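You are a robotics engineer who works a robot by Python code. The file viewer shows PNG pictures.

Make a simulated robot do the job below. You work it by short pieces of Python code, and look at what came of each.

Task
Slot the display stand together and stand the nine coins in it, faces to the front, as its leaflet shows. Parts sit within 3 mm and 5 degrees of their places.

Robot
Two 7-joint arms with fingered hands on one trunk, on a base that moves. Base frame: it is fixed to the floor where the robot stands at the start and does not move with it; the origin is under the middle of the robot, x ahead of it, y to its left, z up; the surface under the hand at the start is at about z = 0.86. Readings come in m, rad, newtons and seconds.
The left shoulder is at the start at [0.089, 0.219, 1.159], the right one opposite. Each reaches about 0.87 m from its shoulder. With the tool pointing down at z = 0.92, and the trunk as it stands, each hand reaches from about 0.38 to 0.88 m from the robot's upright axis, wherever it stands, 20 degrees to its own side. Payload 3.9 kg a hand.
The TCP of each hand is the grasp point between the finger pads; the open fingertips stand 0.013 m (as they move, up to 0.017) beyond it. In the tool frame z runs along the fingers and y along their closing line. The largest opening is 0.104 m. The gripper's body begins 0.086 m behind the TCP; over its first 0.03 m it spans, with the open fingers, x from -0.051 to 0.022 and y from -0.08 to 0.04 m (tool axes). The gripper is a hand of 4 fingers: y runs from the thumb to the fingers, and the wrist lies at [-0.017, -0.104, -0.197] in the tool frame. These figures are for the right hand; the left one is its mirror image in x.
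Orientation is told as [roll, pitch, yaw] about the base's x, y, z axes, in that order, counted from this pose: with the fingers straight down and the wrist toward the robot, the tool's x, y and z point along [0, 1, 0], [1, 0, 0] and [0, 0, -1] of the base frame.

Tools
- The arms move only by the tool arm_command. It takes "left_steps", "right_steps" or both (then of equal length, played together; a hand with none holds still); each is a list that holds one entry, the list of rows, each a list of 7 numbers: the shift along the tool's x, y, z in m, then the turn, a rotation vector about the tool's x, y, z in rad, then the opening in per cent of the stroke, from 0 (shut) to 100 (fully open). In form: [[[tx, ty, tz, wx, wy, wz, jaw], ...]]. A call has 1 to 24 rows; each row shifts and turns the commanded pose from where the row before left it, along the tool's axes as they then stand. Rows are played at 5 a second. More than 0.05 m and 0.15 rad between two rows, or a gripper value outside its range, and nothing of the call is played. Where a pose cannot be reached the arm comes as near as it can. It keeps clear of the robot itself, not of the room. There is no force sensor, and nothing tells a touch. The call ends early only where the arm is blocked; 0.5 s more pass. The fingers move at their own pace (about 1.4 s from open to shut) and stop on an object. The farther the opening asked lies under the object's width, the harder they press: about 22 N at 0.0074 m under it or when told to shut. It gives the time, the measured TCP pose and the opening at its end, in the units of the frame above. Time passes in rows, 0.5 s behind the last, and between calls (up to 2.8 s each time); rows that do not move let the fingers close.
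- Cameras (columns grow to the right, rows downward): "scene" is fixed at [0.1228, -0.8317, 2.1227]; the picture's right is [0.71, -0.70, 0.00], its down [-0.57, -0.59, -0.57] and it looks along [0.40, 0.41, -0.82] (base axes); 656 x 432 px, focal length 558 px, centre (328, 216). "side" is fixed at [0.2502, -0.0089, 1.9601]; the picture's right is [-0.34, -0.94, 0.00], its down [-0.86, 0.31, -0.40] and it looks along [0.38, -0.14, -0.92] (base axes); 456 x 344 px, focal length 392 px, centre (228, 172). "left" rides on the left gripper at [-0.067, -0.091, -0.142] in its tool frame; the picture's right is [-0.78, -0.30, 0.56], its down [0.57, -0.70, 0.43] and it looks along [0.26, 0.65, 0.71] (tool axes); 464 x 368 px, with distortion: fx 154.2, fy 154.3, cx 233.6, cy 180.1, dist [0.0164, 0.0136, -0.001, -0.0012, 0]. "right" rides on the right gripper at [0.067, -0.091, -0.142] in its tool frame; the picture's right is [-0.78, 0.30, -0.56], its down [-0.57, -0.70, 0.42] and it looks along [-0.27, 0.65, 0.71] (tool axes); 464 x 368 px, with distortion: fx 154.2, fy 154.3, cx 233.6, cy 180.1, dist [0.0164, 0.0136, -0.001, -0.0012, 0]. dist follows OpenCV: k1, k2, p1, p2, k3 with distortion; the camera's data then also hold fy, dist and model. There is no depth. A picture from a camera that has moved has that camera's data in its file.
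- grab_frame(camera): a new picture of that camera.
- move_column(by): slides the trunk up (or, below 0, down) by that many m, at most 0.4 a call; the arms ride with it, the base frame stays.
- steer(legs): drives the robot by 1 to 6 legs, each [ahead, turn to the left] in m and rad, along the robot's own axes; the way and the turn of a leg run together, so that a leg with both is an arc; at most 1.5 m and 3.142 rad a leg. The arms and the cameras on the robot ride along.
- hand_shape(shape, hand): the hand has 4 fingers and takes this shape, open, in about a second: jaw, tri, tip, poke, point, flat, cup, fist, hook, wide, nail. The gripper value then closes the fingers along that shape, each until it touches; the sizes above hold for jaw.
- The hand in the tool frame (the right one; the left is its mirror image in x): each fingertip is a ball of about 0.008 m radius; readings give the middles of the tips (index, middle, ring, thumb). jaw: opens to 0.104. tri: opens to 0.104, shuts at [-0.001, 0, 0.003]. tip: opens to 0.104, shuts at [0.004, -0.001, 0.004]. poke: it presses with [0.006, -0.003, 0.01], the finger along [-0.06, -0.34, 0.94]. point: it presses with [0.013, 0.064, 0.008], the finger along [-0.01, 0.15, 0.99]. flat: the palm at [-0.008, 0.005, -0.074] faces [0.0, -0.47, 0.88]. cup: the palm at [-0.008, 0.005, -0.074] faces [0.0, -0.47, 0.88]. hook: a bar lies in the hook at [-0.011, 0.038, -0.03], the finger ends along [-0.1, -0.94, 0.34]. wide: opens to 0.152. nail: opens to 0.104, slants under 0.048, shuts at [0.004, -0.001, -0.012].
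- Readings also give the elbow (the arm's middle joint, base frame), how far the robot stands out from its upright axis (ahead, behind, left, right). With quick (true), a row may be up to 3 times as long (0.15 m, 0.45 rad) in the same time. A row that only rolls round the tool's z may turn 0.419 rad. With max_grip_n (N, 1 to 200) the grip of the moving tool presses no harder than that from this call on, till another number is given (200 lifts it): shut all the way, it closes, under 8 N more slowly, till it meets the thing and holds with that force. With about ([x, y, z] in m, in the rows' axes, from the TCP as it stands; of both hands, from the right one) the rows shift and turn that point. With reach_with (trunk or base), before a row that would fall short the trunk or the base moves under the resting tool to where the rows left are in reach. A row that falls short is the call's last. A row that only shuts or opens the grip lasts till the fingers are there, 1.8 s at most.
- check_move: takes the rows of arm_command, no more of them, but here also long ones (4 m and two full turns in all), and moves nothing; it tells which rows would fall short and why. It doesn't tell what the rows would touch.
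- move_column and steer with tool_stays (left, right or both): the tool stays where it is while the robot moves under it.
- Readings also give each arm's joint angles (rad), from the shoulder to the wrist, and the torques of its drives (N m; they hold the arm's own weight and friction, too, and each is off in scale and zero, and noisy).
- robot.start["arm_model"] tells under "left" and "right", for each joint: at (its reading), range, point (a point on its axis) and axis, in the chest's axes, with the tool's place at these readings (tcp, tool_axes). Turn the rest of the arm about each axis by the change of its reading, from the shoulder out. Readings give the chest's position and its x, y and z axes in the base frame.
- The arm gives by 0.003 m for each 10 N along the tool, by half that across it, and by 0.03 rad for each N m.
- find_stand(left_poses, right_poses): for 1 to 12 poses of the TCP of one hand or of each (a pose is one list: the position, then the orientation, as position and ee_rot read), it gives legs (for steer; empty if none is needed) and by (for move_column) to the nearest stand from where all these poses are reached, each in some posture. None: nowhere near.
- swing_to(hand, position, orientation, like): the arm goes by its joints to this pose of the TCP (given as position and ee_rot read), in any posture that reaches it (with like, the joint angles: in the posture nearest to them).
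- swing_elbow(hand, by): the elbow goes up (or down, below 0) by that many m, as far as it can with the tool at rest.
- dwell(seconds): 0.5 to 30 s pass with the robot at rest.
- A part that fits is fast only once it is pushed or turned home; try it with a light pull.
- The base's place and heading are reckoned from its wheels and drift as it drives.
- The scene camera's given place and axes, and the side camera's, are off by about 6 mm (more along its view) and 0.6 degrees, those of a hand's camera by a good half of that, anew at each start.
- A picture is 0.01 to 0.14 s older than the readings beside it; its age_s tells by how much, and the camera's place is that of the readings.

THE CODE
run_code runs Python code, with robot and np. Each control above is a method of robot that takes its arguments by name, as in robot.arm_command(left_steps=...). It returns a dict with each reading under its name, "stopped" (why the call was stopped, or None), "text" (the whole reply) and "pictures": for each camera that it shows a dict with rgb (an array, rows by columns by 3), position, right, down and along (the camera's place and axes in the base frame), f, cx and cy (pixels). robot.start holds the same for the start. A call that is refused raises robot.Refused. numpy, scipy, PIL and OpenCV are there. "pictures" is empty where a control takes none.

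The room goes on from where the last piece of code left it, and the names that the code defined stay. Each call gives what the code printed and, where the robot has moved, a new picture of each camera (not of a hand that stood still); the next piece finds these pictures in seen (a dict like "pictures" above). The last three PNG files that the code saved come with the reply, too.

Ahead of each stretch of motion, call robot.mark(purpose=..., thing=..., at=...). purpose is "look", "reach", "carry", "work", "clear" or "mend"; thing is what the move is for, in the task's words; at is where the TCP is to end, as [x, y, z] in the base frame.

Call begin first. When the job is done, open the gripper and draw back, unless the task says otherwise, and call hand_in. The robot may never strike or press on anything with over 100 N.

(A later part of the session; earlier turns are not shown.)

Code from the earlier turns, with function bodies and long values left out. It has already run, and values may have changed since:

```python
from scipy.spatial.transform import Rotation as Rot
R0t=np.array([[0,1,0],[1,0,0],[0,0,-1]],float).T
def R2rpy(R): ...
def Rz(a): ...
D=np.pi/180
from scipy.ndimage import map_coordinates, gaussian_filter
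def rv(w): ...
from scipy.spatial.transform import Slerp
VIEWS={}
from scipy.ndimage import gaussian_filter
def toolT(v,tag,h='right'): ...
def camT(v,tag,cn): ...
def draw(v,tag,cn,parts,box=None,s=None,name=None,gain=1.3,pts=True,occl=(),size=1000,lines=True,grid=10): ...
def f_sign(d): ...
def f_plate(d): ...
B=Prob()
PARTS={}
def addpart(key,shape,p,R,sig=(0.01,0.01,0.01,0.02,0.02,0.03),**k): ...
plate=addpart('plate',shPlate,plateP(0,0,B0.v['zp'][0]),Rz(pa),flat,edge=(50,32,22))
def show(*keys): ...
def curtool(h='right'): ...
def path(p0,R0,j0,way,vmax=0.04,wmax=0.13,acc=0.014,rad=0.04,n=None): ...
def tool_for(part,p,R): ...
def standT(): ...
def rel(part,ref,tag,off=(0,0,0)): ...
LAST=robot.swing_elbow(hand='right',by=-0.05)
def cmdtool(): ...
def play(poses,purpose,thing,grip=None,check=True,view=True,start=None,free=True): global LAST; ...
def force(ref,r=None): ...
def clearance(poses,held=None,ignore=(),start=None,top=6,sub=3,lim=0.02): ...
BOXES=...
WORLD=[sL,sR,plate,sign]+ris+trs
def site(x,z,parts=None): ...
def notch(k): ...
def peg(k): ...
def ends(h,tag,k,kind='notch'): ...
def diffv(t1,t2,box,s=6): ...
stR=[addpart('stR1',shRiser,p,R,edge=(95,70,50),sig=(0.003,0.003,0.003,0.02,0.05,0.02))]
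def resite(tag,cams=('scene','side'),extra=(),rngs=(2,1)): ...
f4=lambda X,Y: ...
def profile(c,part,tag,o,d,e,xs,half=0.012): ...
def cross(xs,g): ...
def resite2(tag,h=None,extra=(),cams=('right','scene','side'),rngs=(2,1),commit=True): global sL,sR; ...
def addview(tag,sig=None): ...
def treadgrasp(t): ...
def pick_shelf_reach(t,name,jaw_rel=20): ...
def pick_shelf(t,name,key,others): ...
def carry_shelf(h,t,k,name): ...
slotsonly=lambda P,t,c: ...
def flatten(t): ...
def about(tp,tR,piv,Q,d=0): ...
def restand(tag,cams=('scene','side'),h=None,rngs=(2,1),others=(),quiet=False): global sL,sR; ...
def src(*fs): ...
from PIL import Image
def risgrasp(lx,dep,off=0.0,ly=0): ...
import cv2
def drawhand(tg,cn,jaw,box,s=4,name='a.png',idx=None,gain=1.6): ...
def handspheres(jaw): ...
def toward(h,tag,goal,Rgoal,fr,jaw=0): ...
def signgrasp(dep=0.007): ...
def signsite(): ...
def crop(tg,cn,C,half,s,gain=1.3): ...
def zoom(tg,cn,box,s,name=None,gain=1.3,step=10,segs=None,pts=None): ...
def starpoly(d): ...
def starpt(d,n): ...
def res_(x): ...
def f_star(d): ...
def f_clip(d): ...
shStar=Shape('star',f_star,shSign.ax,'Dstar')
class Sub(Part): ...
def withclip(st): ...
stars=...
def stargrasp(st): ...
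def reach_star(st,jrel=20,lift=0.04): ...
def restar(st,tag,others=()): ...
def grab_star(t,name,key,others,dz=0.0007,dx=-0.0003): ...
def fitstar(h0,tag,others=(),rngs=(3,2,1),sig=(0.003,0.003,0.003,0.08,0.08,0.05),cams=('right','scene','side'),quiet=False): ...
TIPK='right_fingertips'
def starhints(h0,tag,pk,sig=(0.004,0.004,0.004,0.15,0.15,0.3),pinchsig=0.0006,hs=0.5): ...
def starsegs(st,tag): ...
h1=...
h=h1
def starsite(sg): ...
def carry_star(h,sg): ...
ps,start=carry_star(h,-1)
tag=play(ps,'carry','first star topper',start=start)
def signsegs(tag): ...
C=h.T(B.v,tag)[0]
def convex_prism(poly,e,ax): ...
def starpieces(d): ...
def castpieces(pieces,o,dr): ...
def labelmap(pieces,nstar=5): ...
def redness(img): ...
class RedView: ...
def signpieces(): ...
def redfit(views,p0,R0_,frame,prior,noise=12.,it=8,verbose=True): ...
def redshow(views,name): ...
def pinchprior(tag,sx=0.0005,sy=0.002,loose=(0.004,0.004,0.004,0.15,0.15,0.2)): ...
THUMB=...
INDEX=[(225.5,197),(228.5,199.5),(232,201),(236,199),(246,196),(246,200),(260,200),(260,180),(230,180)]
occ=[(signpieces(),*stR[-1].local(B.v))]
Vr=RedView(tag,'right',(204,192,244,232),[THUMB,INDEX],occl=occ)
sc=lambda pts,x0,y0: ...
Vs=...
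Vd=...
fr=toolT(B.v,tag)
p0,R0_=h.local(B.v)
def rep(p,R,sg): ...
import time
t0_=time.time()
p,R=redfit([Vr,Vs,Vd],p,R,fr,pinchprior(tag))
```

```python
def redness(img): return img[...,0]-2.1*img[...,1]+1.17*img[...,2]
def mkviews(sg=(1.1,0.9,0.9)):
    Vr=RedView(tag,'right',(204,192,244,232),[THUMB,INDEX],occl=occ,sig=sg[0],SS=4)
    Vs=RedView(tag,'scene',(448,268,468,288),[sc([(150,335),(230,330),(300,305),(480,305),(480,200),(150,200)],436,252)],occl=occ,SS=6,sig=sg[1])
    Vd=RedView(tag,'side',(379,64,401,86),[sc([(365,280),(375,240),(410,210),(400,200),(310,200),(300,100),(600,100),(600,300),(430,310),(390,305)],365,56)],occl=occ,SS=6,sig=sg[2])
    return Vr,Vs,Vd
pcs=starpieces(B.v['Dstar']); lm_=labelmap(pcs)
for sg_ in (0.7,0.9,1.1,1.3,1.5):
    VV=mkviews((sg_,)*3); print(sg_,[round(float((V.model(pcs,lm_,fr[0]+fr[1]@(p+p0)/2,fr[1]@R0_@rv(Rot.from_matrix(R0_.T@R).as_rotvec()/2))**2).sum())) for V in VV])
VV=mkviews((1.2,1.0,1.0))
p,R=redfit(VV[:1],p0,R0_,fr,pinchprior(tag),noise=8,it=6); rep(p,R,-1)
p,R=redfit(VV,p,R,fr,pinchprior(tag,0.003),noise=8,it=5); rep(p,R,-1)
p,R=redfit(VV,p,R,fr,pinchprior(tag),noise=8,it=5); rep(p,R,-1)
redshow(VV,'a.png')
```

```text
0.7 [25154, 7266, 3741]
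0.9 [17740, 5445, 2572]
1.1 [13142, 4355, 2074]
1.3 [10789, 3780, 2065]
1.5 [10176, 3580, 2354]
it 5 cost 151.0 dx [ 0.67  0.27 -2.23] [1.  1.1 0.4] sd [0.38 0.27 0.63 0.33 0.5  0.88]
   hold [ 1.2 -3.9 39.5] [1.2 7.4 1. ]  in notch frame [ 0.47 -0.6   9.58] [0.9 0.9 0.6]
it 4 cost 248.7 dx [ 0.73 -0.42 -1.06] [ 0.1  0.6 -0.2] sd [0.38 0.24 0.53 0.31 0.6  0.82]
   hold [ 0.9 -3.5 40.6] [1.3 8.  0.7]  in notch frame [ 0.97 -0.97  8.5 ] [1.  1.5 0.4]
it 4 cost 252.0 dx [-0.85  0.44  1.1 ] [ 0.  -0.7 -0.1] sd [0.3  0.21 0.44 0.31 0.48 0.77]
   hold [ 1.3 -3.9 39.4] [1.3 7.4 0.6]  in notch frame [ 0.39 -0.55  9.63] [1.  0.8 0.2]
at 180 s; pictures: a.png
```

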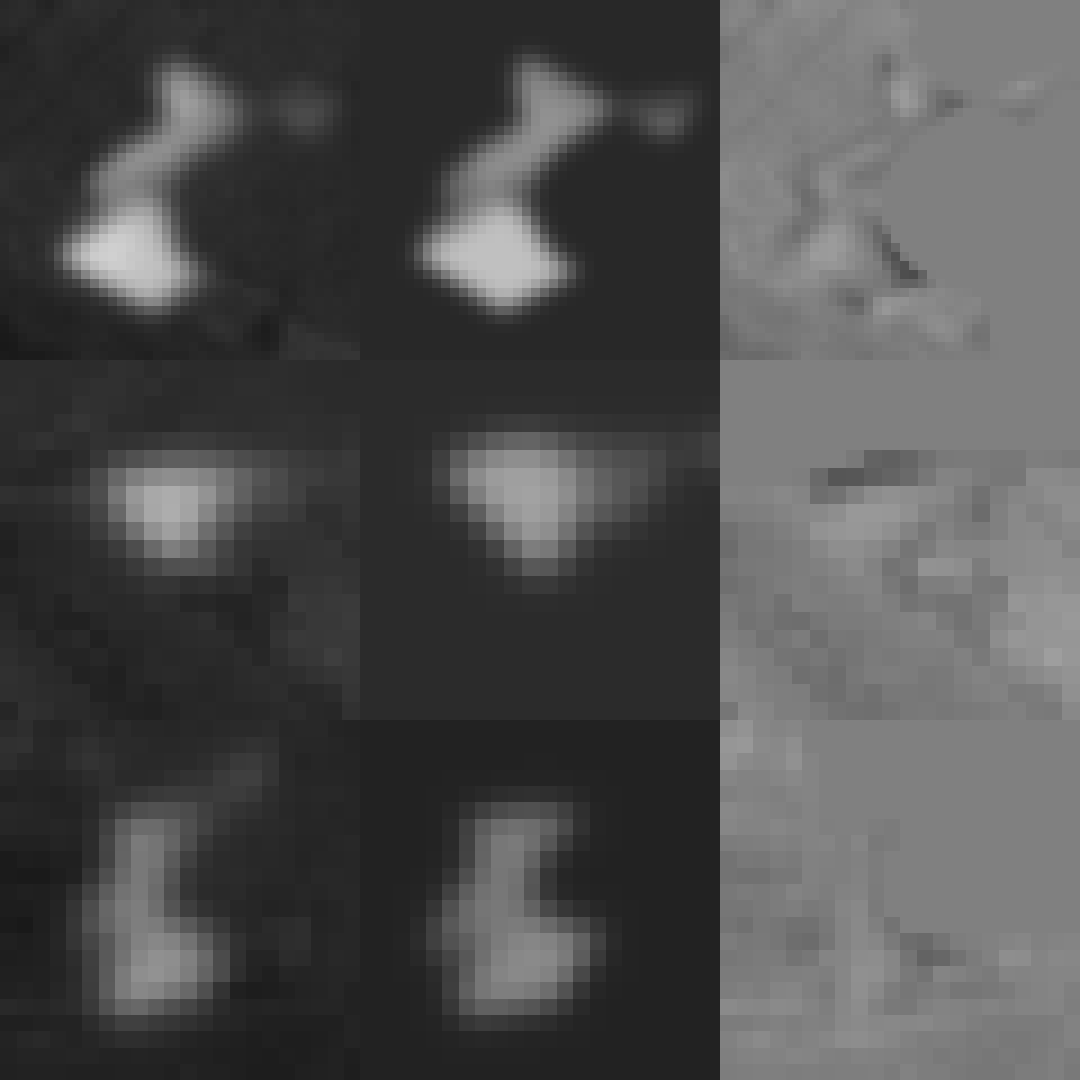

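```python
def sethold(h0,tag,p,R):
    key=h0.key.split('@')[0]+'@'+tag
    while key in PARTS: key+='x'
    h=addpart(key,h0.shape,p,R,(0.0005,0.0005,0.0005,0.01,0.01,0.02),held=True,edge=h0.edge); withclip(h); return h
h=sethold(h,tag,p,R)
c_,Rc=starsite(-1)
ps=toward(h,tag,c_+Rc@[0,0,-0.007],Rc,[(1,0.3),(1,0.6),(1,0.82),(1,1)])
ref=LAST; tip0=np.array(LAST[TIPK])
tag=play(ps,'carry','first star topper',free=False)
restand(tag,('right','scene','side'),None,quiet=True)
print(rel(stR[-1],plate,tag),force(ref)); rep(*h.local(B.v),-1)
zoom(tag,'right',(190,175,265,250),12,'a.png',gain=1.2,segs=starsegs(h,tag)+signsegs(tag))
zoom(tag,'right',(190,175,265,250),12,'b.png',gain=1.2)
C=h.T(B.v,tag)[0]
Image.fromarray(np.hstack([crop(tag,'scene',C,22,15,gain=1.2),crop(tag,'side',C,22,15,gain=1.2)])).save('c.png')
```

```text
t 181.5 stopped None pos [0.7165, -0.6146, 1.1238] rpy [ -1.   -7.1 -10.8] w 0.0 
 q [1.063, 2.053, -1.098, 1.415, 1.899, -0.881, 0.044] elbow [0.2714, -0.4655, 1.2681] chest z 1.1466 
 tau [6.97, 7.67, 10.44, -3.78, -1.11, 0.66, 0.02] 
 tips [[0.0065, 0.0071, 0.0037], [-0.0109, 0.0077, 0.0039], [-0.0299, 0.0021, -0.0004], [0.0005, -0.0069, 0.0019]]
["right joints allow a turn about the tool's z of: [2.269, -0.873]"]
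v70 4 rows; off goal mm [ 1.45  0.56 -0.15] deg [ 0.58  0.1  -0.2 ]
   sideL at [  0.96 119.89   0.63] [ 0.04 -0.01  0.04]
   sideR at [  -0.24 -119.99    0.53] [-0.21  0.06 -0.07]
(array([ 87.9823,  -0.2161, 214.3592]), array([-0.0572, -0.1279, -0.1629])) [ 0.12   -0.1497  0.5301]
   hold [ 1.3 -3.9 39.4] [1.3 7.4 0.6]  in notch frame [ 0.4   0.74 -7.03] [ 0.6  0.2 -0.2]
at 182 s; pictures: scene, right, side, a.png, b.png, c.png
```

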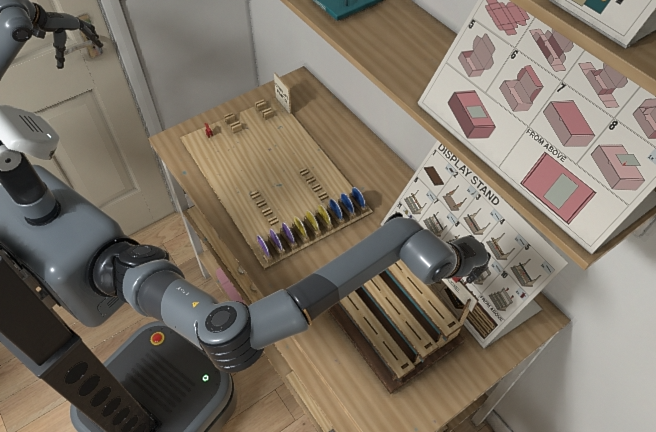

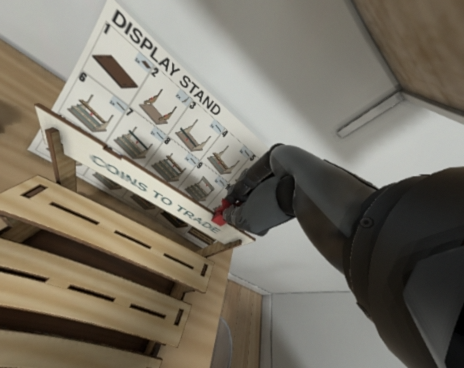

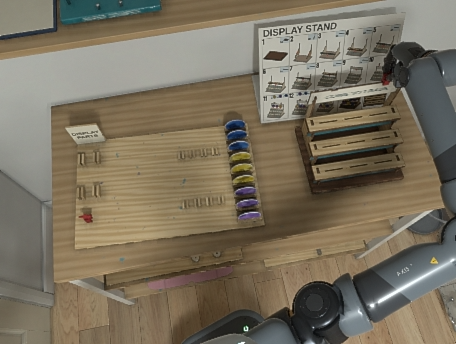

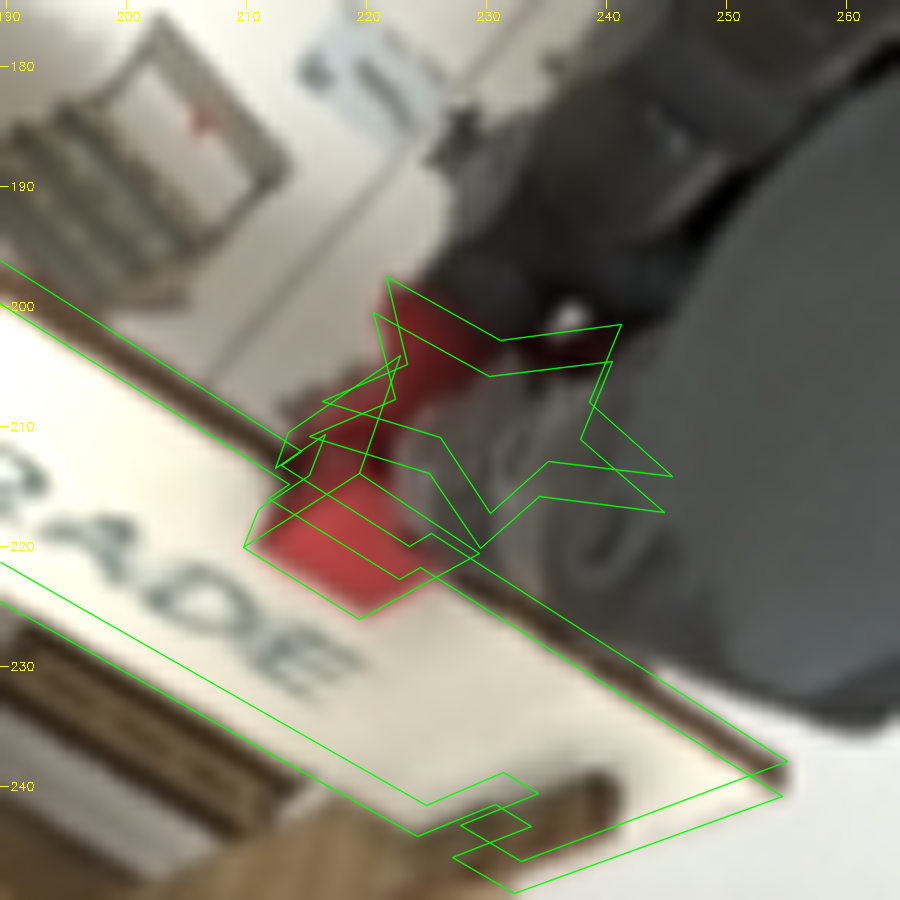

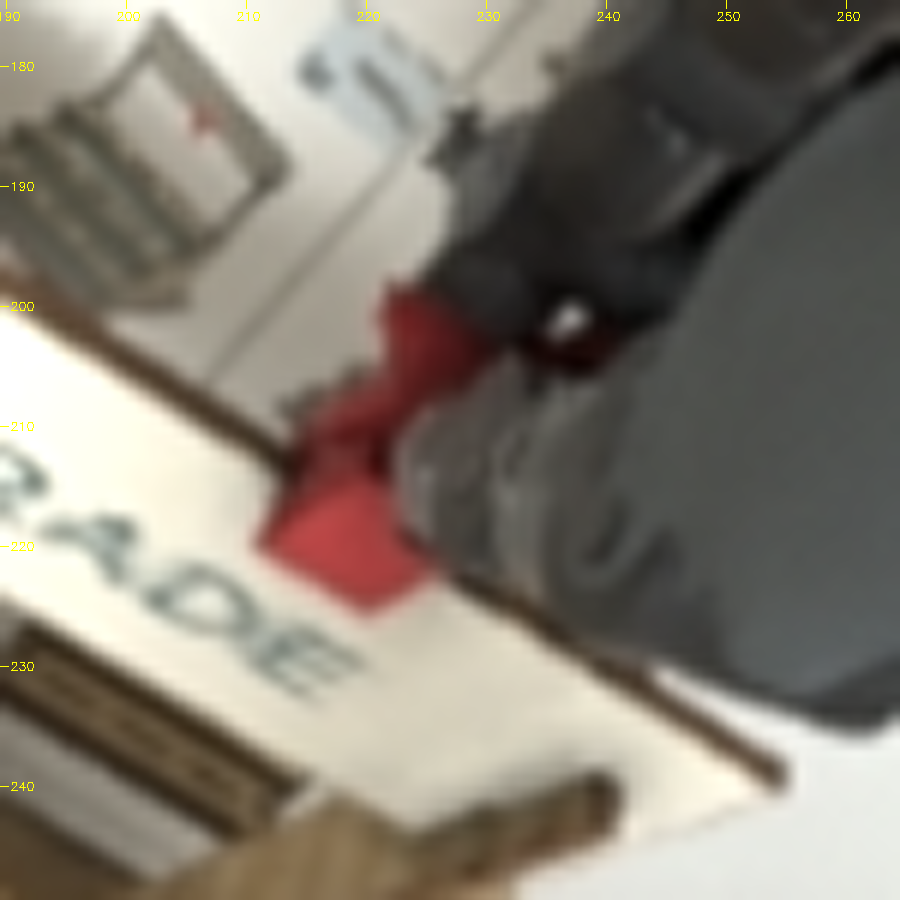

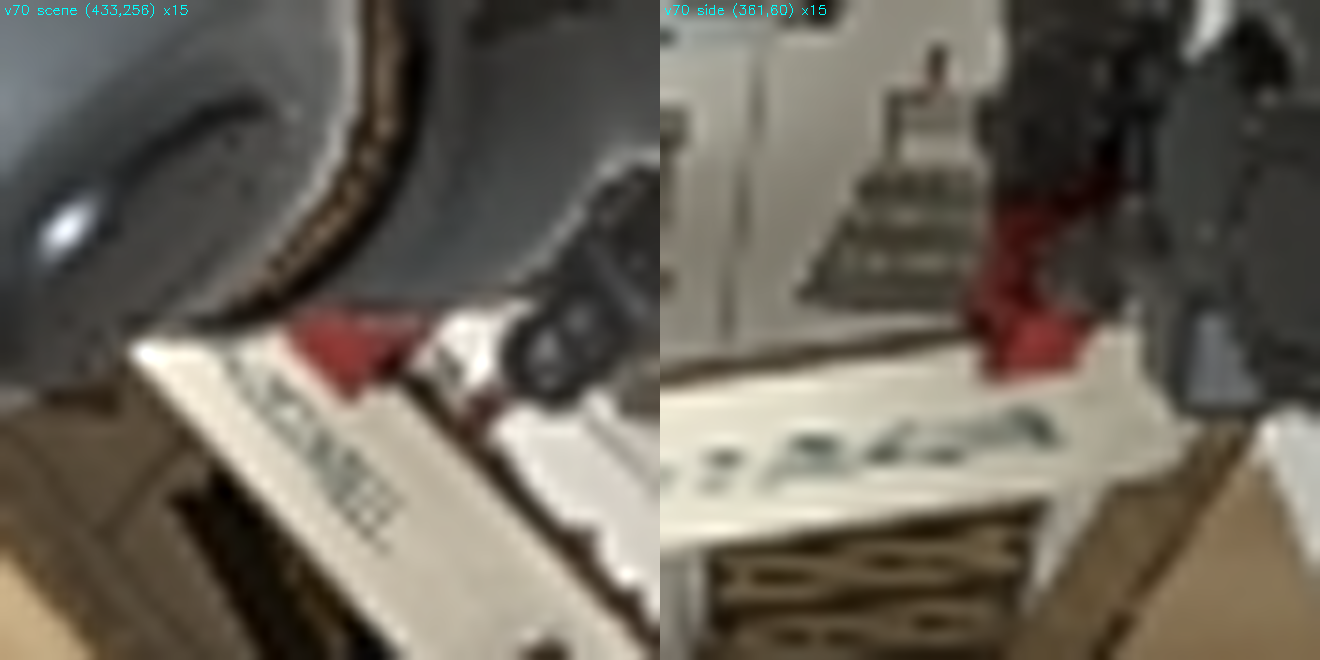

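```python
tp,tR=curtool(); c_,Rc=starsite(-1)
ps=[(tp+Rc@[-0.0001,-0.0001,-z_],tR,0) for z_ in (0.003,0.006,0.009)]
ref=LAST
tag=play(ps,'carry','first star topper',free=False)
restand(tag,('right','scene','side'),None,quiet=True)
print(rel(stR[-1],plate,tag),force(ref)); rep(*h.local(B.v),-1)
zoom(tag,'right',(190,175,265,250),12,'a.png',gain=1.2,segs=starsegs(h,tag)+signsegs(tag))
zoom(tag,'right',(190,175,265,250),12,'b.png',gain=1.2)
```

```text
t 182.5 stopped None pos [0.7169, -0.6139, 1.1152] rpy [ -0.9  -7.1 -10.7] w 0.0 
 q [1.051, 2.059, -1.114, 1.433, 1.908, -0.852, 0.045] elbow [0.2667, -0.4631, 1.2696] chest z 1.1466 
 tau [6.03, 7.12, 8.98, -3.78, -0.98, 0.38, -0.03] 
 tips [[0.0065, 0.0071, 0.0037], [-0.0109, 0.0077, 0.0039], [-0.0299, 0.0021, -0.0004], [0.0005, -0.0069, 0.0019]]
["right joints allow a turn about the tool's z of: [2.269, -0.873]"]
v71 3 rows; off goal mm [-1.66  0.54  1.22] deg [-0.26  0.04  0.03]
   sideL at [  1.17 120.02   0.49] [-0.2  -0.02  0.08]
   sideR at [  -0.24 -120.03    0.54] [-0.52  0.07 -0.07]
(array([ 87.6493,   0.8601, 214.6297]), array([-0.1914, -0.5036, -0.2603])) [ 0.1277 -0.4481 -2.6114]
   hold [ 1.3 -3.9 39.4] [1.3 7.4 0.6]  in notch frame [ -0.14  -0.03 -15.31] [ 0.7  0.5 -0.1]
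at 183 s; pictures: scene, right, side, a.png, b.png
```

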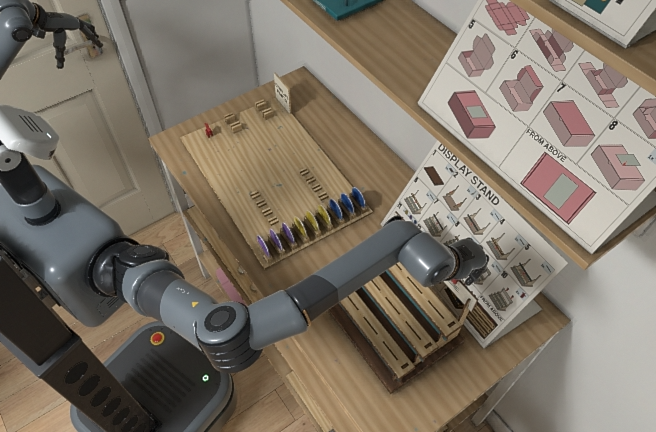

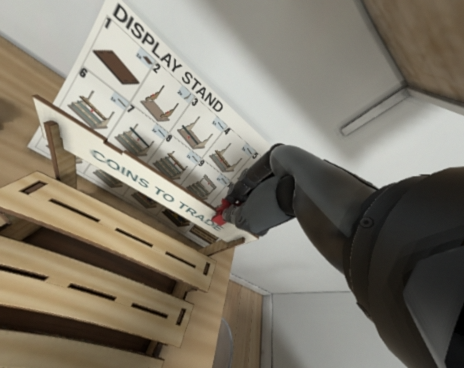

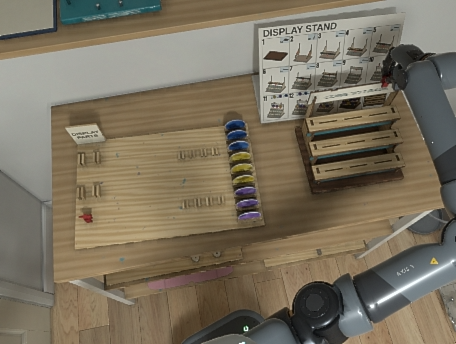

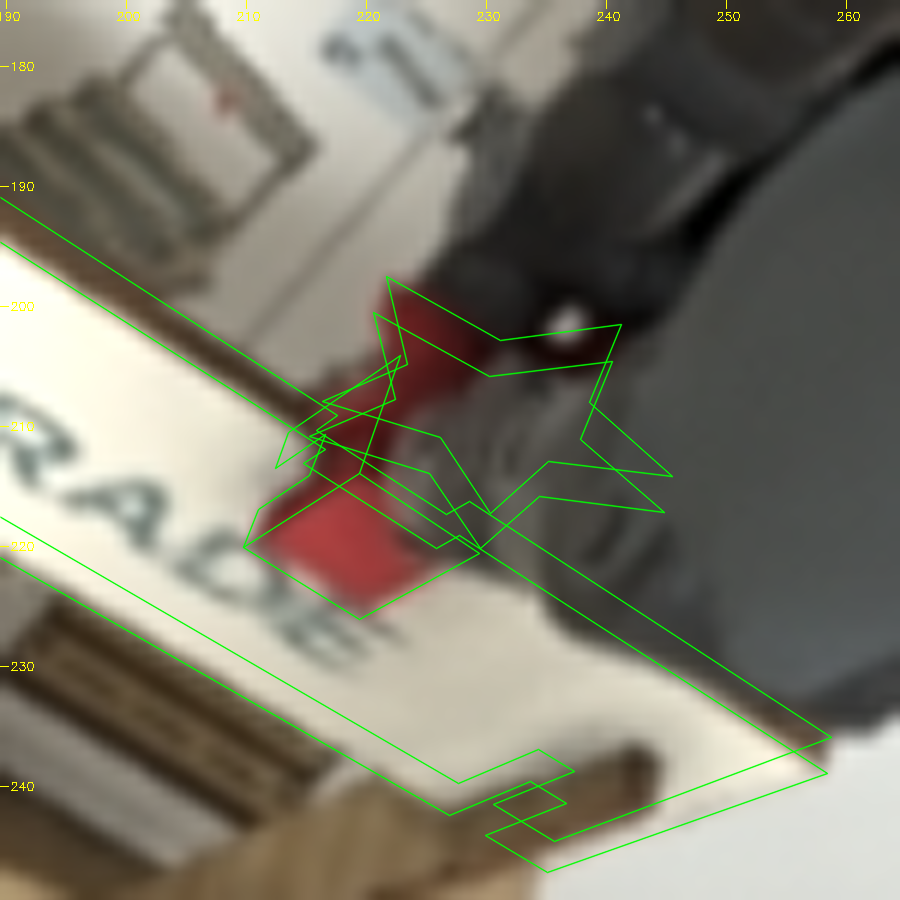

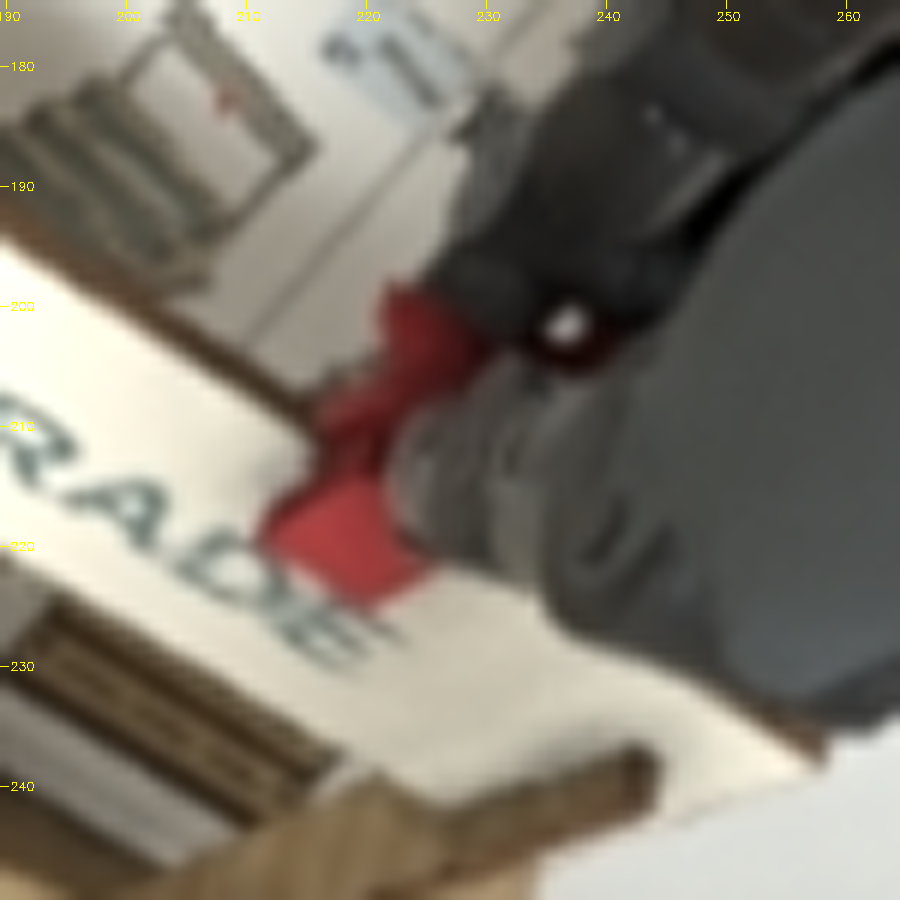

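```python
zs=np.arange(-2,20,1.5)
print('z      ',' '.join('%4.1f'%z for z in zs))
for tg in ('v3','v26','v24','v40','v39','v55','v54','v19','v35'):
    cam=camT(B.v,tg,'right')
    for st in stars:
        p,R=st.local(B.v); o=R.T@(cam.t-p); el=np.arctan2(o[2]-0.015,-o[1]-0.01)
        uv=np.array([cam.proj(p+R@[0,-0.0079,z/1000]) for z in zs]); val=map_coordinates(cam.img[...,0] if hasattr(cam,'img') else VIEWS[(tg,'right')].img[...,0],[uv[:,1],uv[:,0]],order=3)
        print(tg,st.key[-1],' '.join('%4d'%a for a in val),' hidden above %.1f'%(15.7-3.9*np.tan(el)),'px/mm %.2f'%(np.linalg.norm(uv[-1]-uv[0])/21))
ims=[]
for tg in ('v55','v19'):
    cam=camT(B.v,tg,'right'); uv=cam.proj(stars[1].local(B.v)[0]+[0,0,0.015]).astype(int); box=(uv[0]-14,uv[1]-14,uv[0]+14,uv[1]+14)
    ims.append(np.vstack([zoom(tg,'right',box,18,gain=1.6),zoom(tg,'right',box,18,gain=1.6,segs=[[stars[1].local(B.v)[0]+stars[1].local(B.v)[1]@starpt(B.v['Dstar'],n) for n in ('ct --','cb --','gb --','gt --','gt +-','gb +-','cb +-','ct +-')],[stars[1].local(B.v)[0]+stars[1].local(B.v)[1]@starpt(B.v['Dstar'],n) for n in ('legL -','legL +')]])]))
Image.fromarray(np.hstack(ims)).save('a.png')
```

```text
z       -2.0 -0.5  1.0  2.5  4.0  5.5  7.0  8.5 10.0 11.5 13.0 14.5 16.0 17.5 19.0
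v3 0  140  129   96   43   33   26   23   41   96  117  124  132  137  142  144  hidden above 10.6 px/mm 0.94
v3 1  122  110   84   45   24   21   20   39   89  127  139  144  144  142  140  hidden above 10.6 px/mm 0.66
v26 0  136  120   91   63   46   38   37   48   75  100  115  125  128  129  129  hidden above 12.4 px/mm 0.54
v26 1  124  105   78   51   37   34   36   48   70   94  112  124  127  128  128  hidden above 12.4 px/mm 0.50
v24 0  139  120   92   67   51   44   46   64   89  107  121  129  131  133  134  hidden above 11.9 px/mm 0.48
v24 1  116   92   66   47   39   42   50   67   90  112  126  134  137  135  133  hidden above 11.8 px/mm 0.44
v40 0  138  117   88   60   45   42   42   48   67   89  102  110  119  119  119  hidden above 13.3 px/mm 0.55
v40 1  131  112   86   62   46   42   45   54   71   90  105  120  127  128  129  hidden above 13.3 px/mm 0.51
v39 0  137  121   96   67   49   44   48   60   81   98  109  115  120  123  123  hidden above 12.9 px/mm 0.48
v39 1  132  112   84   60   45   40   43   55   77  100  117  128  133  133  133  hidden above 12.9 px/mm 0.45
v55 0  165  140  102   75   64   70   82   86   91  106  119  128  133  135  136  hidden above 13.8 px/mm 0.51
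v55 1  146  127  102   82   72   73   78   83   91  103  114  128  136  139  139  hidden above 13.8 px/mm 0.48
v54 0  154  135  106   79   64   60   62   69   81   97  110  117  124  128  129  hidden above 13.5 px/mm 0.45
v54 1  150  132  107   81   62   53   53   63   80   99  115  129  138  139  137  hidden above 13.5 px/mm 0.43
v19 0  159  134  107   81   66   65   71   80   95  108  112  118  125  128  128  hidden above 14.1 px/mm 0.50
v19 1  146  124   98   78   73   86   97   98   96  100  112  125  132  135  133  hidden above 14.0 px/mm 0.47
v35 0  166  139  102   81   81   87   86   89   99  110  118  127  134  136  138  hidden above 14.2 px/mm 0.48
v35 1  149  129  104   87   90  101  108  106  103  107  116  127  133  136  136  hidden above 14.1 px/mm 0.45
at 183 s; pictures: a.png
```

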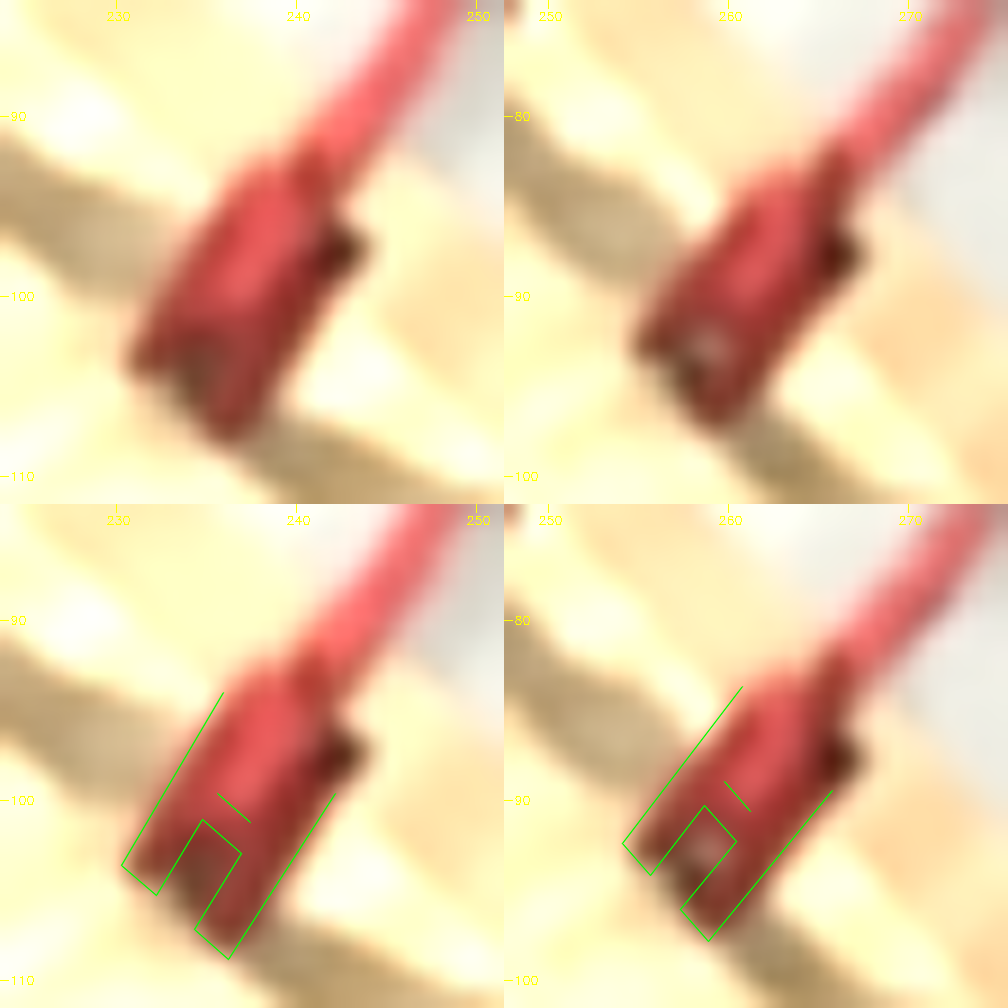

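```python
B.v['Dstar'][4]=0.0097
c_,Rc=starsite(-1); stA=addpart('stStarR',shStar,c_+Rc@[0,0,-0.014],Rc,(0.001,0.002,0.002,0.03,0.03,0.03),edge=h.edge); WORLD.extend(withclip(stA))
def stargrasp(st):
    p,R=st.local(B.v); R=Rz(np.arctan2(R[1,0],R[0,0])); hR=R0t.T@rv(np.array([0.3,5,-1.5])*D); Rg=R@hR.T
    return np.r_[p[:2],0.868]+R@[0,0.0005,0.0383],Rg
g,Rg=stargrasp(stars[1]); print(g,R2rpy(Rg)/D); p,R=stars[1].local(B.v); S,nm=handspheres(15); print(((S[[0,10,20,30],:3]@Rg.T+g-p)@R*1000).round(1))
pre=g+[0,0,0.036]
tp,tR=cmdtool(); u=tp.copy(); u[2]=curtool()[0][2]-0.0002
mid=Slerp([0,1],Rot.from_matrix([tR,Rg]))
way=[(u+[-0.003,0,0.05],tR,20),(np.array([0.68,-0.33,u[2]+0.03]),mid(0.25).as_matrix(),18),(pre+[0.0,-0.06,0.05],Rg,15),(pre,Rg,15)]
ps=[(u,tR,20)]+path(u,tR,20,way,vmax=0.0495,acc=0.022,rad=[0.025,0.1,0.05,0]); print(len(ps))
clearance(ps,top=8,lim=0.019); start=(tp,tR)
```

```text
[0.6965 0.2657 0.9063] [ -0.3664  -4.9955 -11.1819]
[[ 15.9   8.7  36.3]
 [ 16.4 -10.1  36.4]
 [ 16.7 -29.9  39.5]
 [-16.4   0.   34.5]]
23
clear: hand/thumb0-stStarR+c 7.4@0.0; hand/middle0-stStarR 7.6@0.3; hand/thumb0-star1 15.2@22.0; hand/thumb0-stS@v71 18.9@0.0
at 183 s; pictures: none, as the robot has not moved
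```

```python
tag=play(ps,'reach','second star topper',start=start)
t=restar(stars[1],tag,[])
draw(B.v,tag,'right',[t,t.clip],box=(180,180,260,260),s=10,name='a.png',pts=False)
restand(tag,quiet=True); print(rel(stR[-1],plate,tag))
C=stA.local(B.v)[0]+[0,0,0.02]
ims=[]
for cn in ('scene','side'):
    uv=camT(B.v,tag,cn).proj(C).astype(int); box=(uv[0]-15,uv[1]-15,uv[0]+15,uv[1]+15)
    ims.append(np.vstack([zoom(tag,cn,box,16,gain=1.1),zoom(tag,cn,box,16,gain=1.1,segs=starsegs(stA,tag)+signsegs(tag))]))
Image.fromarray(np.hstack(ims)).save('b.png')
```

```text
t 187.7 stopped None pos [0.6953, 0.2655, 0.9431] rpy [ -0.5  -5.2 -11.3] w 0.0161 
 q [1.55, 0.112, -1.388, 1.272, 0.817, -1.639, 1.822] elbow [0.5083, -0.0725, 1.1311] chest z 1.1382 
 tau [15.64, 3.82, 9.66, 0.02, -2.09, -0.13, 0.06] 
 tips [[0.0081, 0.0159, 0.0033], [-0.0116, 0.0155, 0.0033], [-0.0313, 0.0165, 0.001], [-0.0005, -0.0169, 0.0029]]
["right joints allow a turn about the tool's z of: [0.524, -2.443]"]
v72 23 rows; off goal mm [-2.   -0.72 -0.39] deg [ 0.02 -0.06 -0.1 ]
(array([-0.546 , -0.3092, -0.0178]), array([ 0.0212, -0.0101,  0.5521]))
star1@v72 [695.8 265.1 867.3] rot [ 0.02 -0.01  0.55] sd [0.82 0.82 0.3 ] [0.11 0.11 1.02]
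d_v72right [ 0.05  0.1  -0.12  0.11 -0.28  0.01] sd [0.74 0.74 0.71 1.77 1.78 1.8 ]
('v72', 'right') star1@v72:8/0.7 star1@v72+c:6/1.1
   sideL at [  0.72 119.79   0.6 ] [ 0.03 -0.02  0.03]
   sideR at [  -0.24 -119.99    0.45] [-0.16  0.05 -0.14]
(array([ 87.8785,   0.0044, 214.4272]), array([-0.019 ,  0.1813, -0.0864]))
at 188 s; pictures: scene, right, side, a.png, b.png
```

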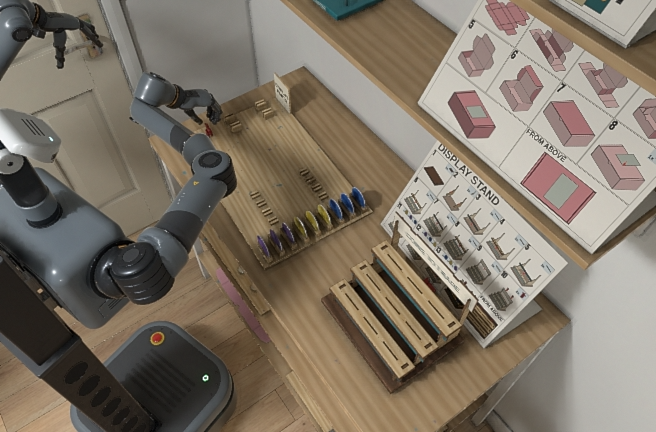

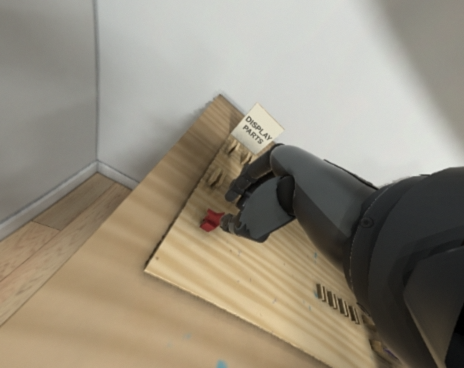

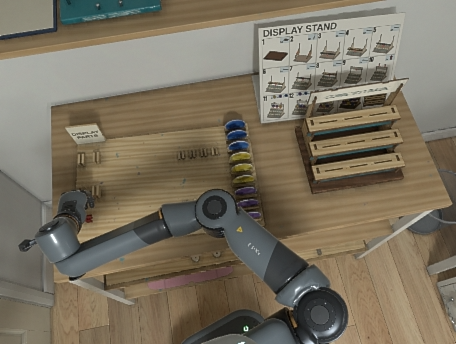

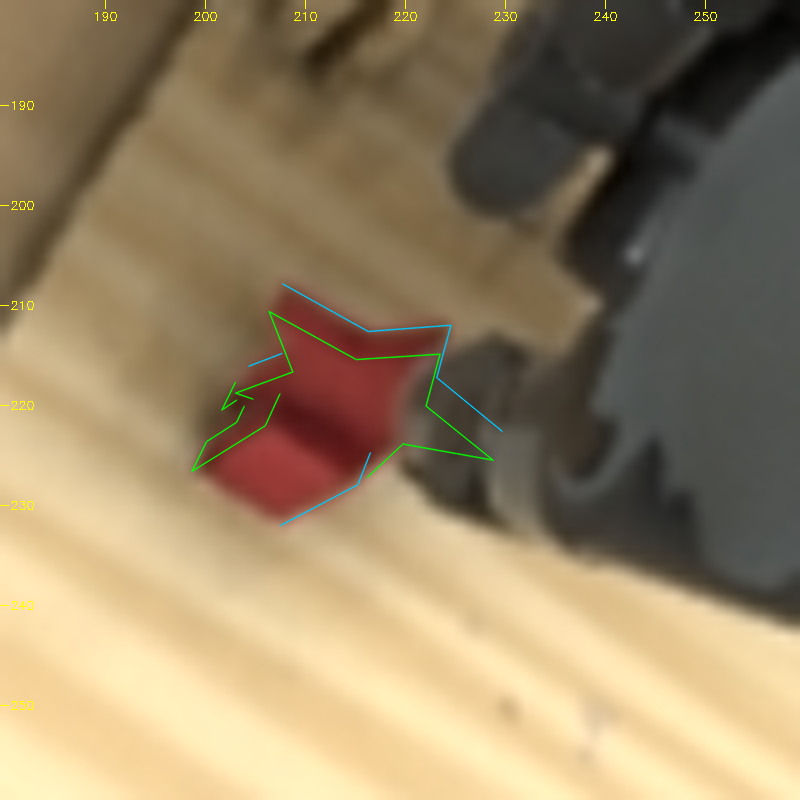

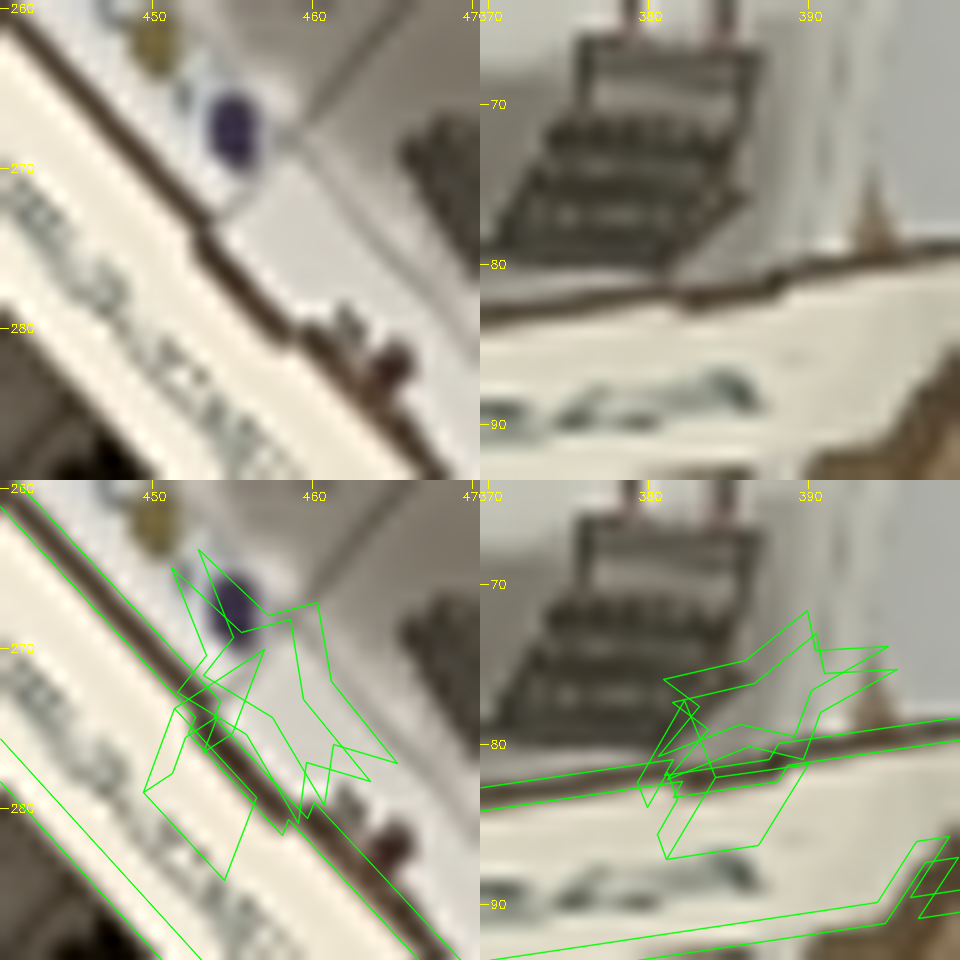

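```python
ims=[]
for cn in ('scene','side'):
    a_=VIEWS[(tag,cn)].img.astype(float); b_=VIEWS[('v67',cn)].img.astype(float)
    dr_=gaussian_filter(redness(a_)-redness(b_),0.8); 
    from scipy.ndimage import label,center_of_mass,maximum
    lab,n=label(dr_>18)
    for i in range(1,n+1): print(cn,np.round(center_of_mass(lab==i)[::-1],1),(lab==i).sum(),round(float(dr_[lab==i].max())))
zoom(tag,'scene',(310,190,540,410),4,'a.png',gain=1.5)
zoom(tag,'side',(250,40,456,230),5,'b.png',gain=1.5)
```

```text
scene [201.6 186.6] 15 37
scene [428.9 284. ] 62 38
side [240.6 203.9] 20 34
side [252.5 214.6] 37 48
side [ 88.4 218.3] 34 40
side [244.1 225.2] 23 56
side [246.5 330. ] 12 43
at 188 s; pictures: a.png, b.png
```

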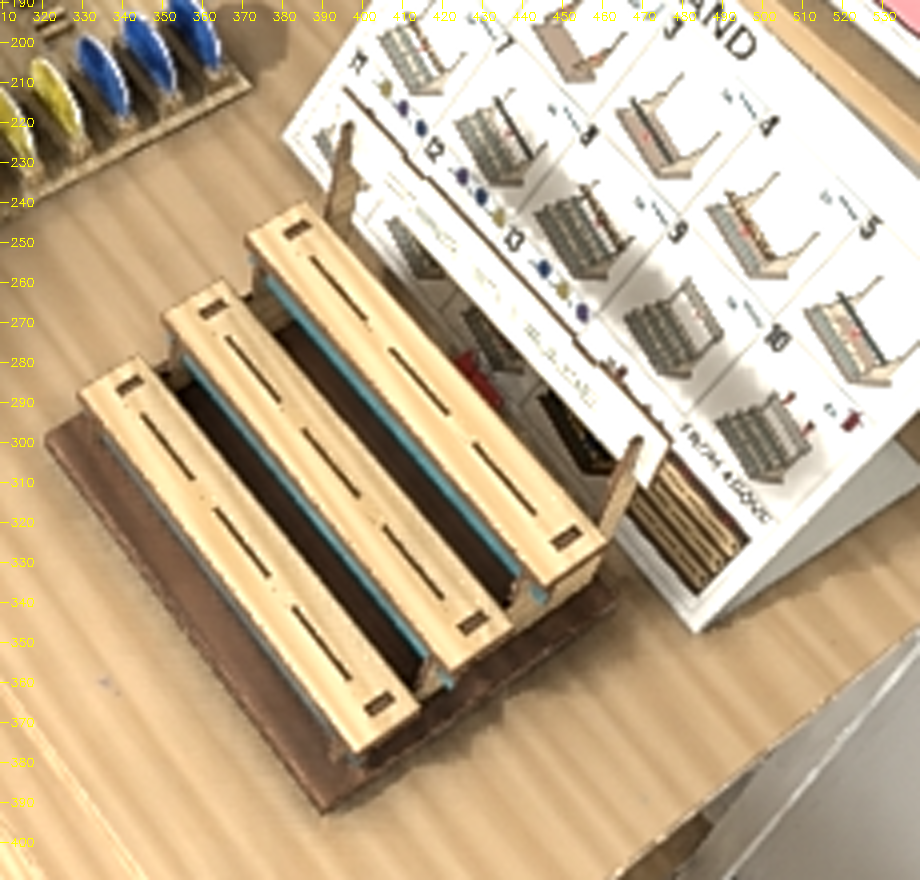

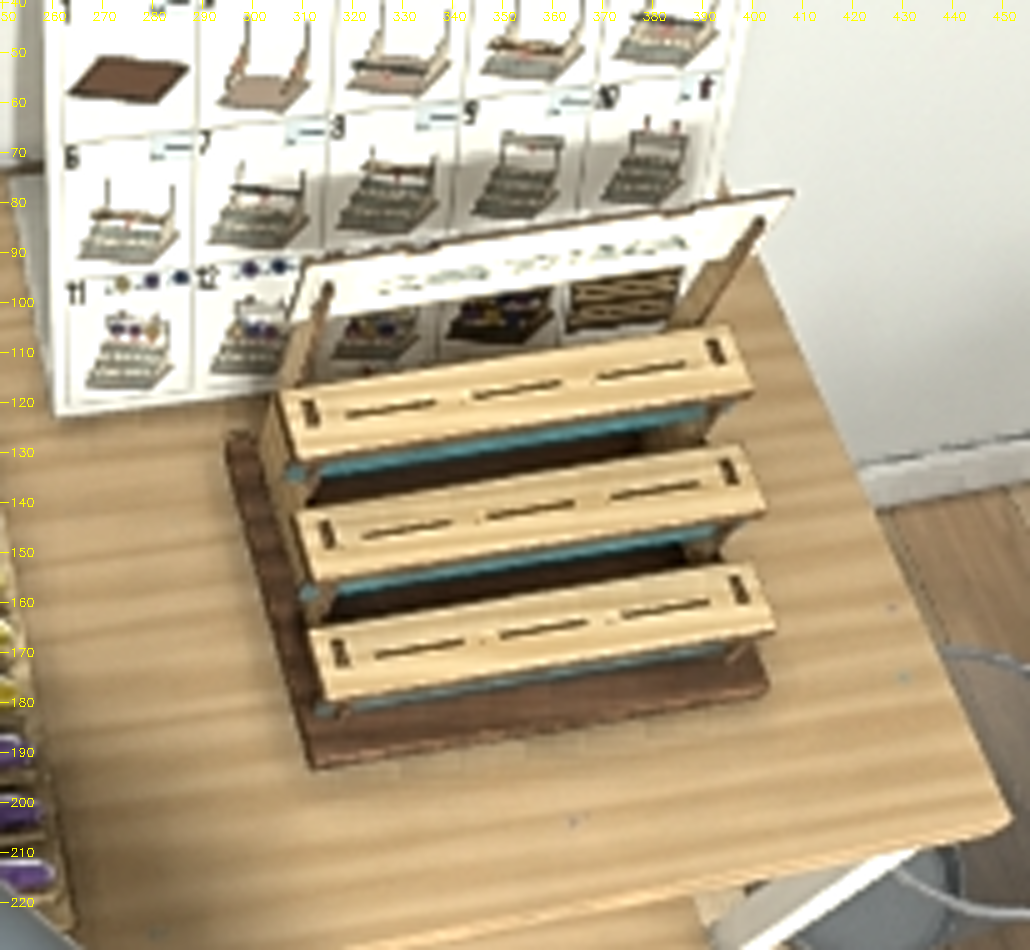

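```python
pP,RP=standT(); toS=lambda X:(np.asarray(X)-pP)@RP
cam=camT(B.v,tag,'scene')
for uv in ((429,284),(425,278),(423.5,281),(434,291),(432,284)):
    print(uv,[(toS(cam.plane(np.array(uv,float),np.array([0,0,z])))*1000).round(0).tolist() for z in (0.865,0.88,0.895)])
cam=camT(B.v,tag,'side')
print([(toS(cam.plane(np.array((323,114.)),np.array([0,0,z])))*1000).round(0).tolist() for z in (0.865,0.88,0.895,0.91)])
print('plate',(B.v['Dplate']*1000).round(1),f_plate(B.v['Dplate'])[0][0],f_plate(B.v['Dplate'])[1])
c0,Rl,hl=BOXES['leaflet']
for a in (-1,1):
    for b in (-1,1): print('leaflet corner',(toS(c0+Rl@[a*hl[0],b*hl[1],0])*1000).round(0))
c0,Rl,hl=BOXES['table']; print('table top',c0[2]+hl[2],[(toS(c0+Rl@[a*hl[0],b*hl[1],hl[2]])*1000).round(0).tolist() for a in (-1,1) for b in (-1,1)])
c0,Rl,hl=BOXES['shelf']; print('wall shelf',[(toS(c0+Rl@[-hl[0],b*hl[1],-hl[2]])*1000).round(0).tolist() for b in (-1,1)])
ims=[np.vstack([zoom(tg,'scene',(412,268,448,300),16,gain=2.6) for tg in (tag,'v67')]),np.vstack([zoom(tg,'side',(308,98,344,130),16,gain=2.0) for tg in (tag,'v67')])]
Image.fromarray(np.hstack(ims)).save('a.png')
```

```text
(429, 284) [[139.0, 23.0, -13.0], [132.0, 18.0, 2.0], [124.0, 13.0, 17.0]]
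(425, 278) [[142.0, 42.0, -13.0], [134.0, 37.0, 2.0], [127.0, 32.0, 17.0]]
(423.5, 281) [[133.0, 37.0, -13.0], [126.0, 32.0, 2.0], [119.0, 27.0, 17.0]]
(434, 291) [[136.0, 1.0, -13.0], [129.0, -4.0, 2.0], [122.0, -8.0, 17.0]]
(432, 284) [[145.0, 19.0, -13.0], [138.0, 14.0, 2.0], [131.0, 9.0, 17.0]]
[[147.0, 35.0, -13.0], [138.0, 40.0, 2.0], [130.0, 46.0, 17.0], [121.0, 51.0, 32.0]]
plate [-113.   107.   140.   120.1   55.1   40.8   50.7    5.4   14. ] [(np.float64(-0.113), np.float64(-0.14)), (np.float64(0.107), np.float64(-0.14)), (np.float64(0.107), np.float64(0.14)), (np.float64(-0.113), np.float64(0.14))] (np.float64(-0.014), 0)
leaflet corner [ 136. -183.  -17.]
leaflet corner [ 287. -189.  243.]
leaflet corner [152. 242. -17.]
leaflet corner [303. 236. 244.]
table top 0.861 [[-221.0, -278.0, -17.0], [-244.0, 902.0, -17.0], [359.0, -266.0, -17.0], [336.0, 913.0, -17.0]]
wall shelf [[123.0, -471.0, 448.0], [92.0, 1129.0, 447.0]]
at 188 s; pictures: a.png
```

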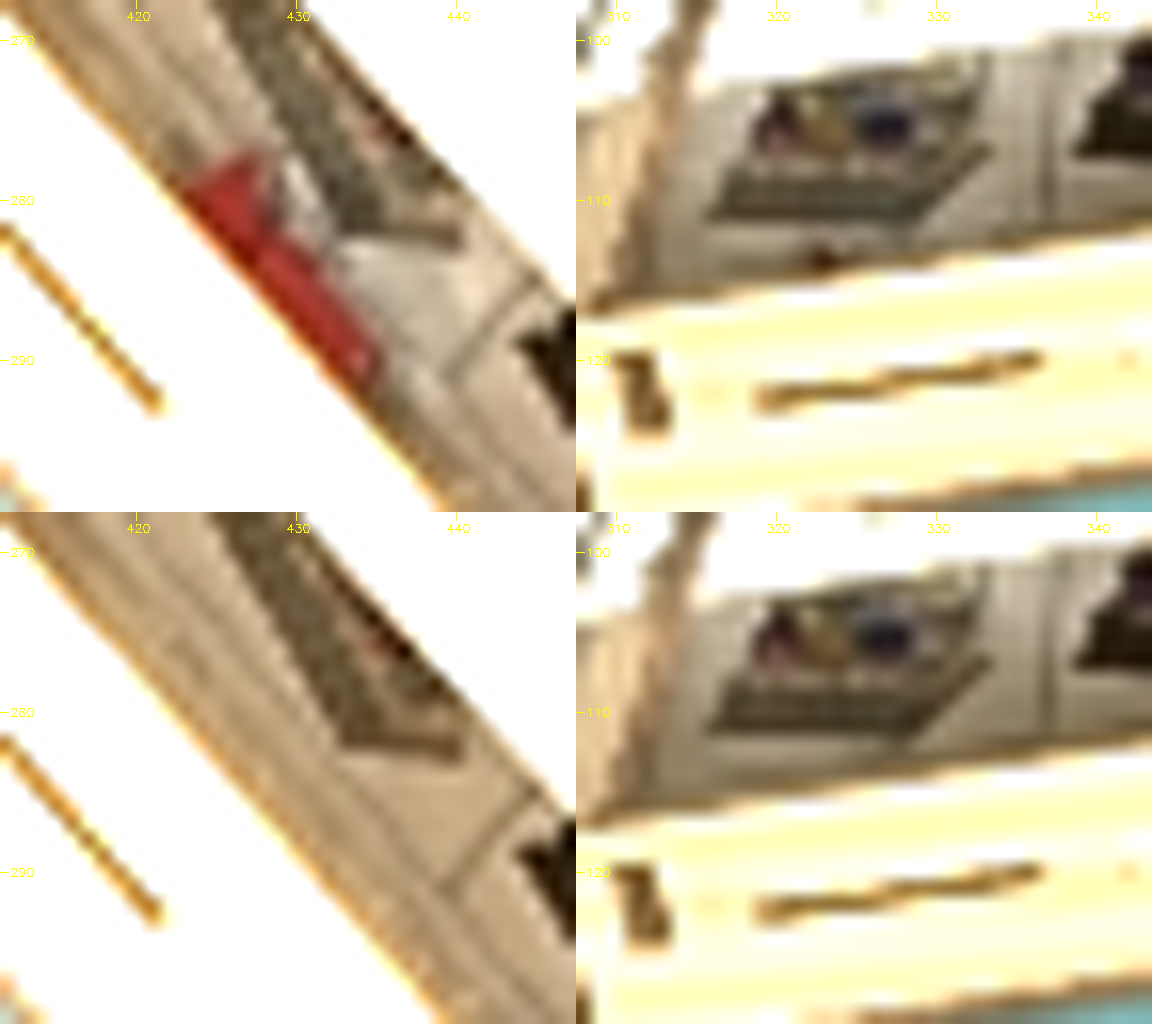

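```python
for w_ in (stA,stA.clip): WORLD.remove(w_)
print(LAST['stands out'],LAST['trunk travel left (down, up)'],LAST['robot x, y, heading'])
h,tag=grab_star(t,'second star topper','holdB1',[],dz=0.0005,dx=0)
withclip(h)
zoom(tag,'right',(200,180,260,240),14,'a.png',gain=2.0)
zoom(tag,'right',(200,180,260,240),14,'b.png',gain=2.0,segs=starsegs(h,tag))
```

```text
[0.654, 0.241, 0.579, 0.294] [-0.6, 0.34] [0.1266, 0.009, 0.155]
[  1.3008   0.5097 -35.2393]
t 190.2 stopped None pos [0.6958, 0.2647, 0.9064] rpy [ -0.5  -5.2 -10.4] w 0.0005 
 q [1.497, 0.093, -1.429, 1.248, 0.777, -1.583, 1.831] elbow [0.5093, -0.0734, 1.1163] chest z 1.1382 
 tau [15.63, 2.79, 8.93, 0.12, -2.05, -0.21, 0.03] 
 tips [[0.0072, 0.0063, 0.0039], [-0.0104, 0.0086, 0.004], [-0.0303, 0.002, -0.0005], [0.0005, -0.0087, 0.0028]]
["right joints allow a turn about the tool's z of: [0.524, -2.269]"]
v73 6 rows; off goal mm [ 0.83 -0.6   1.12] deg [-0.08  0.03  0.29]
[-0.6655 -0.2911 -0.0594]
at 190 s; pictures: scene, right, side, a.png, b.png
```

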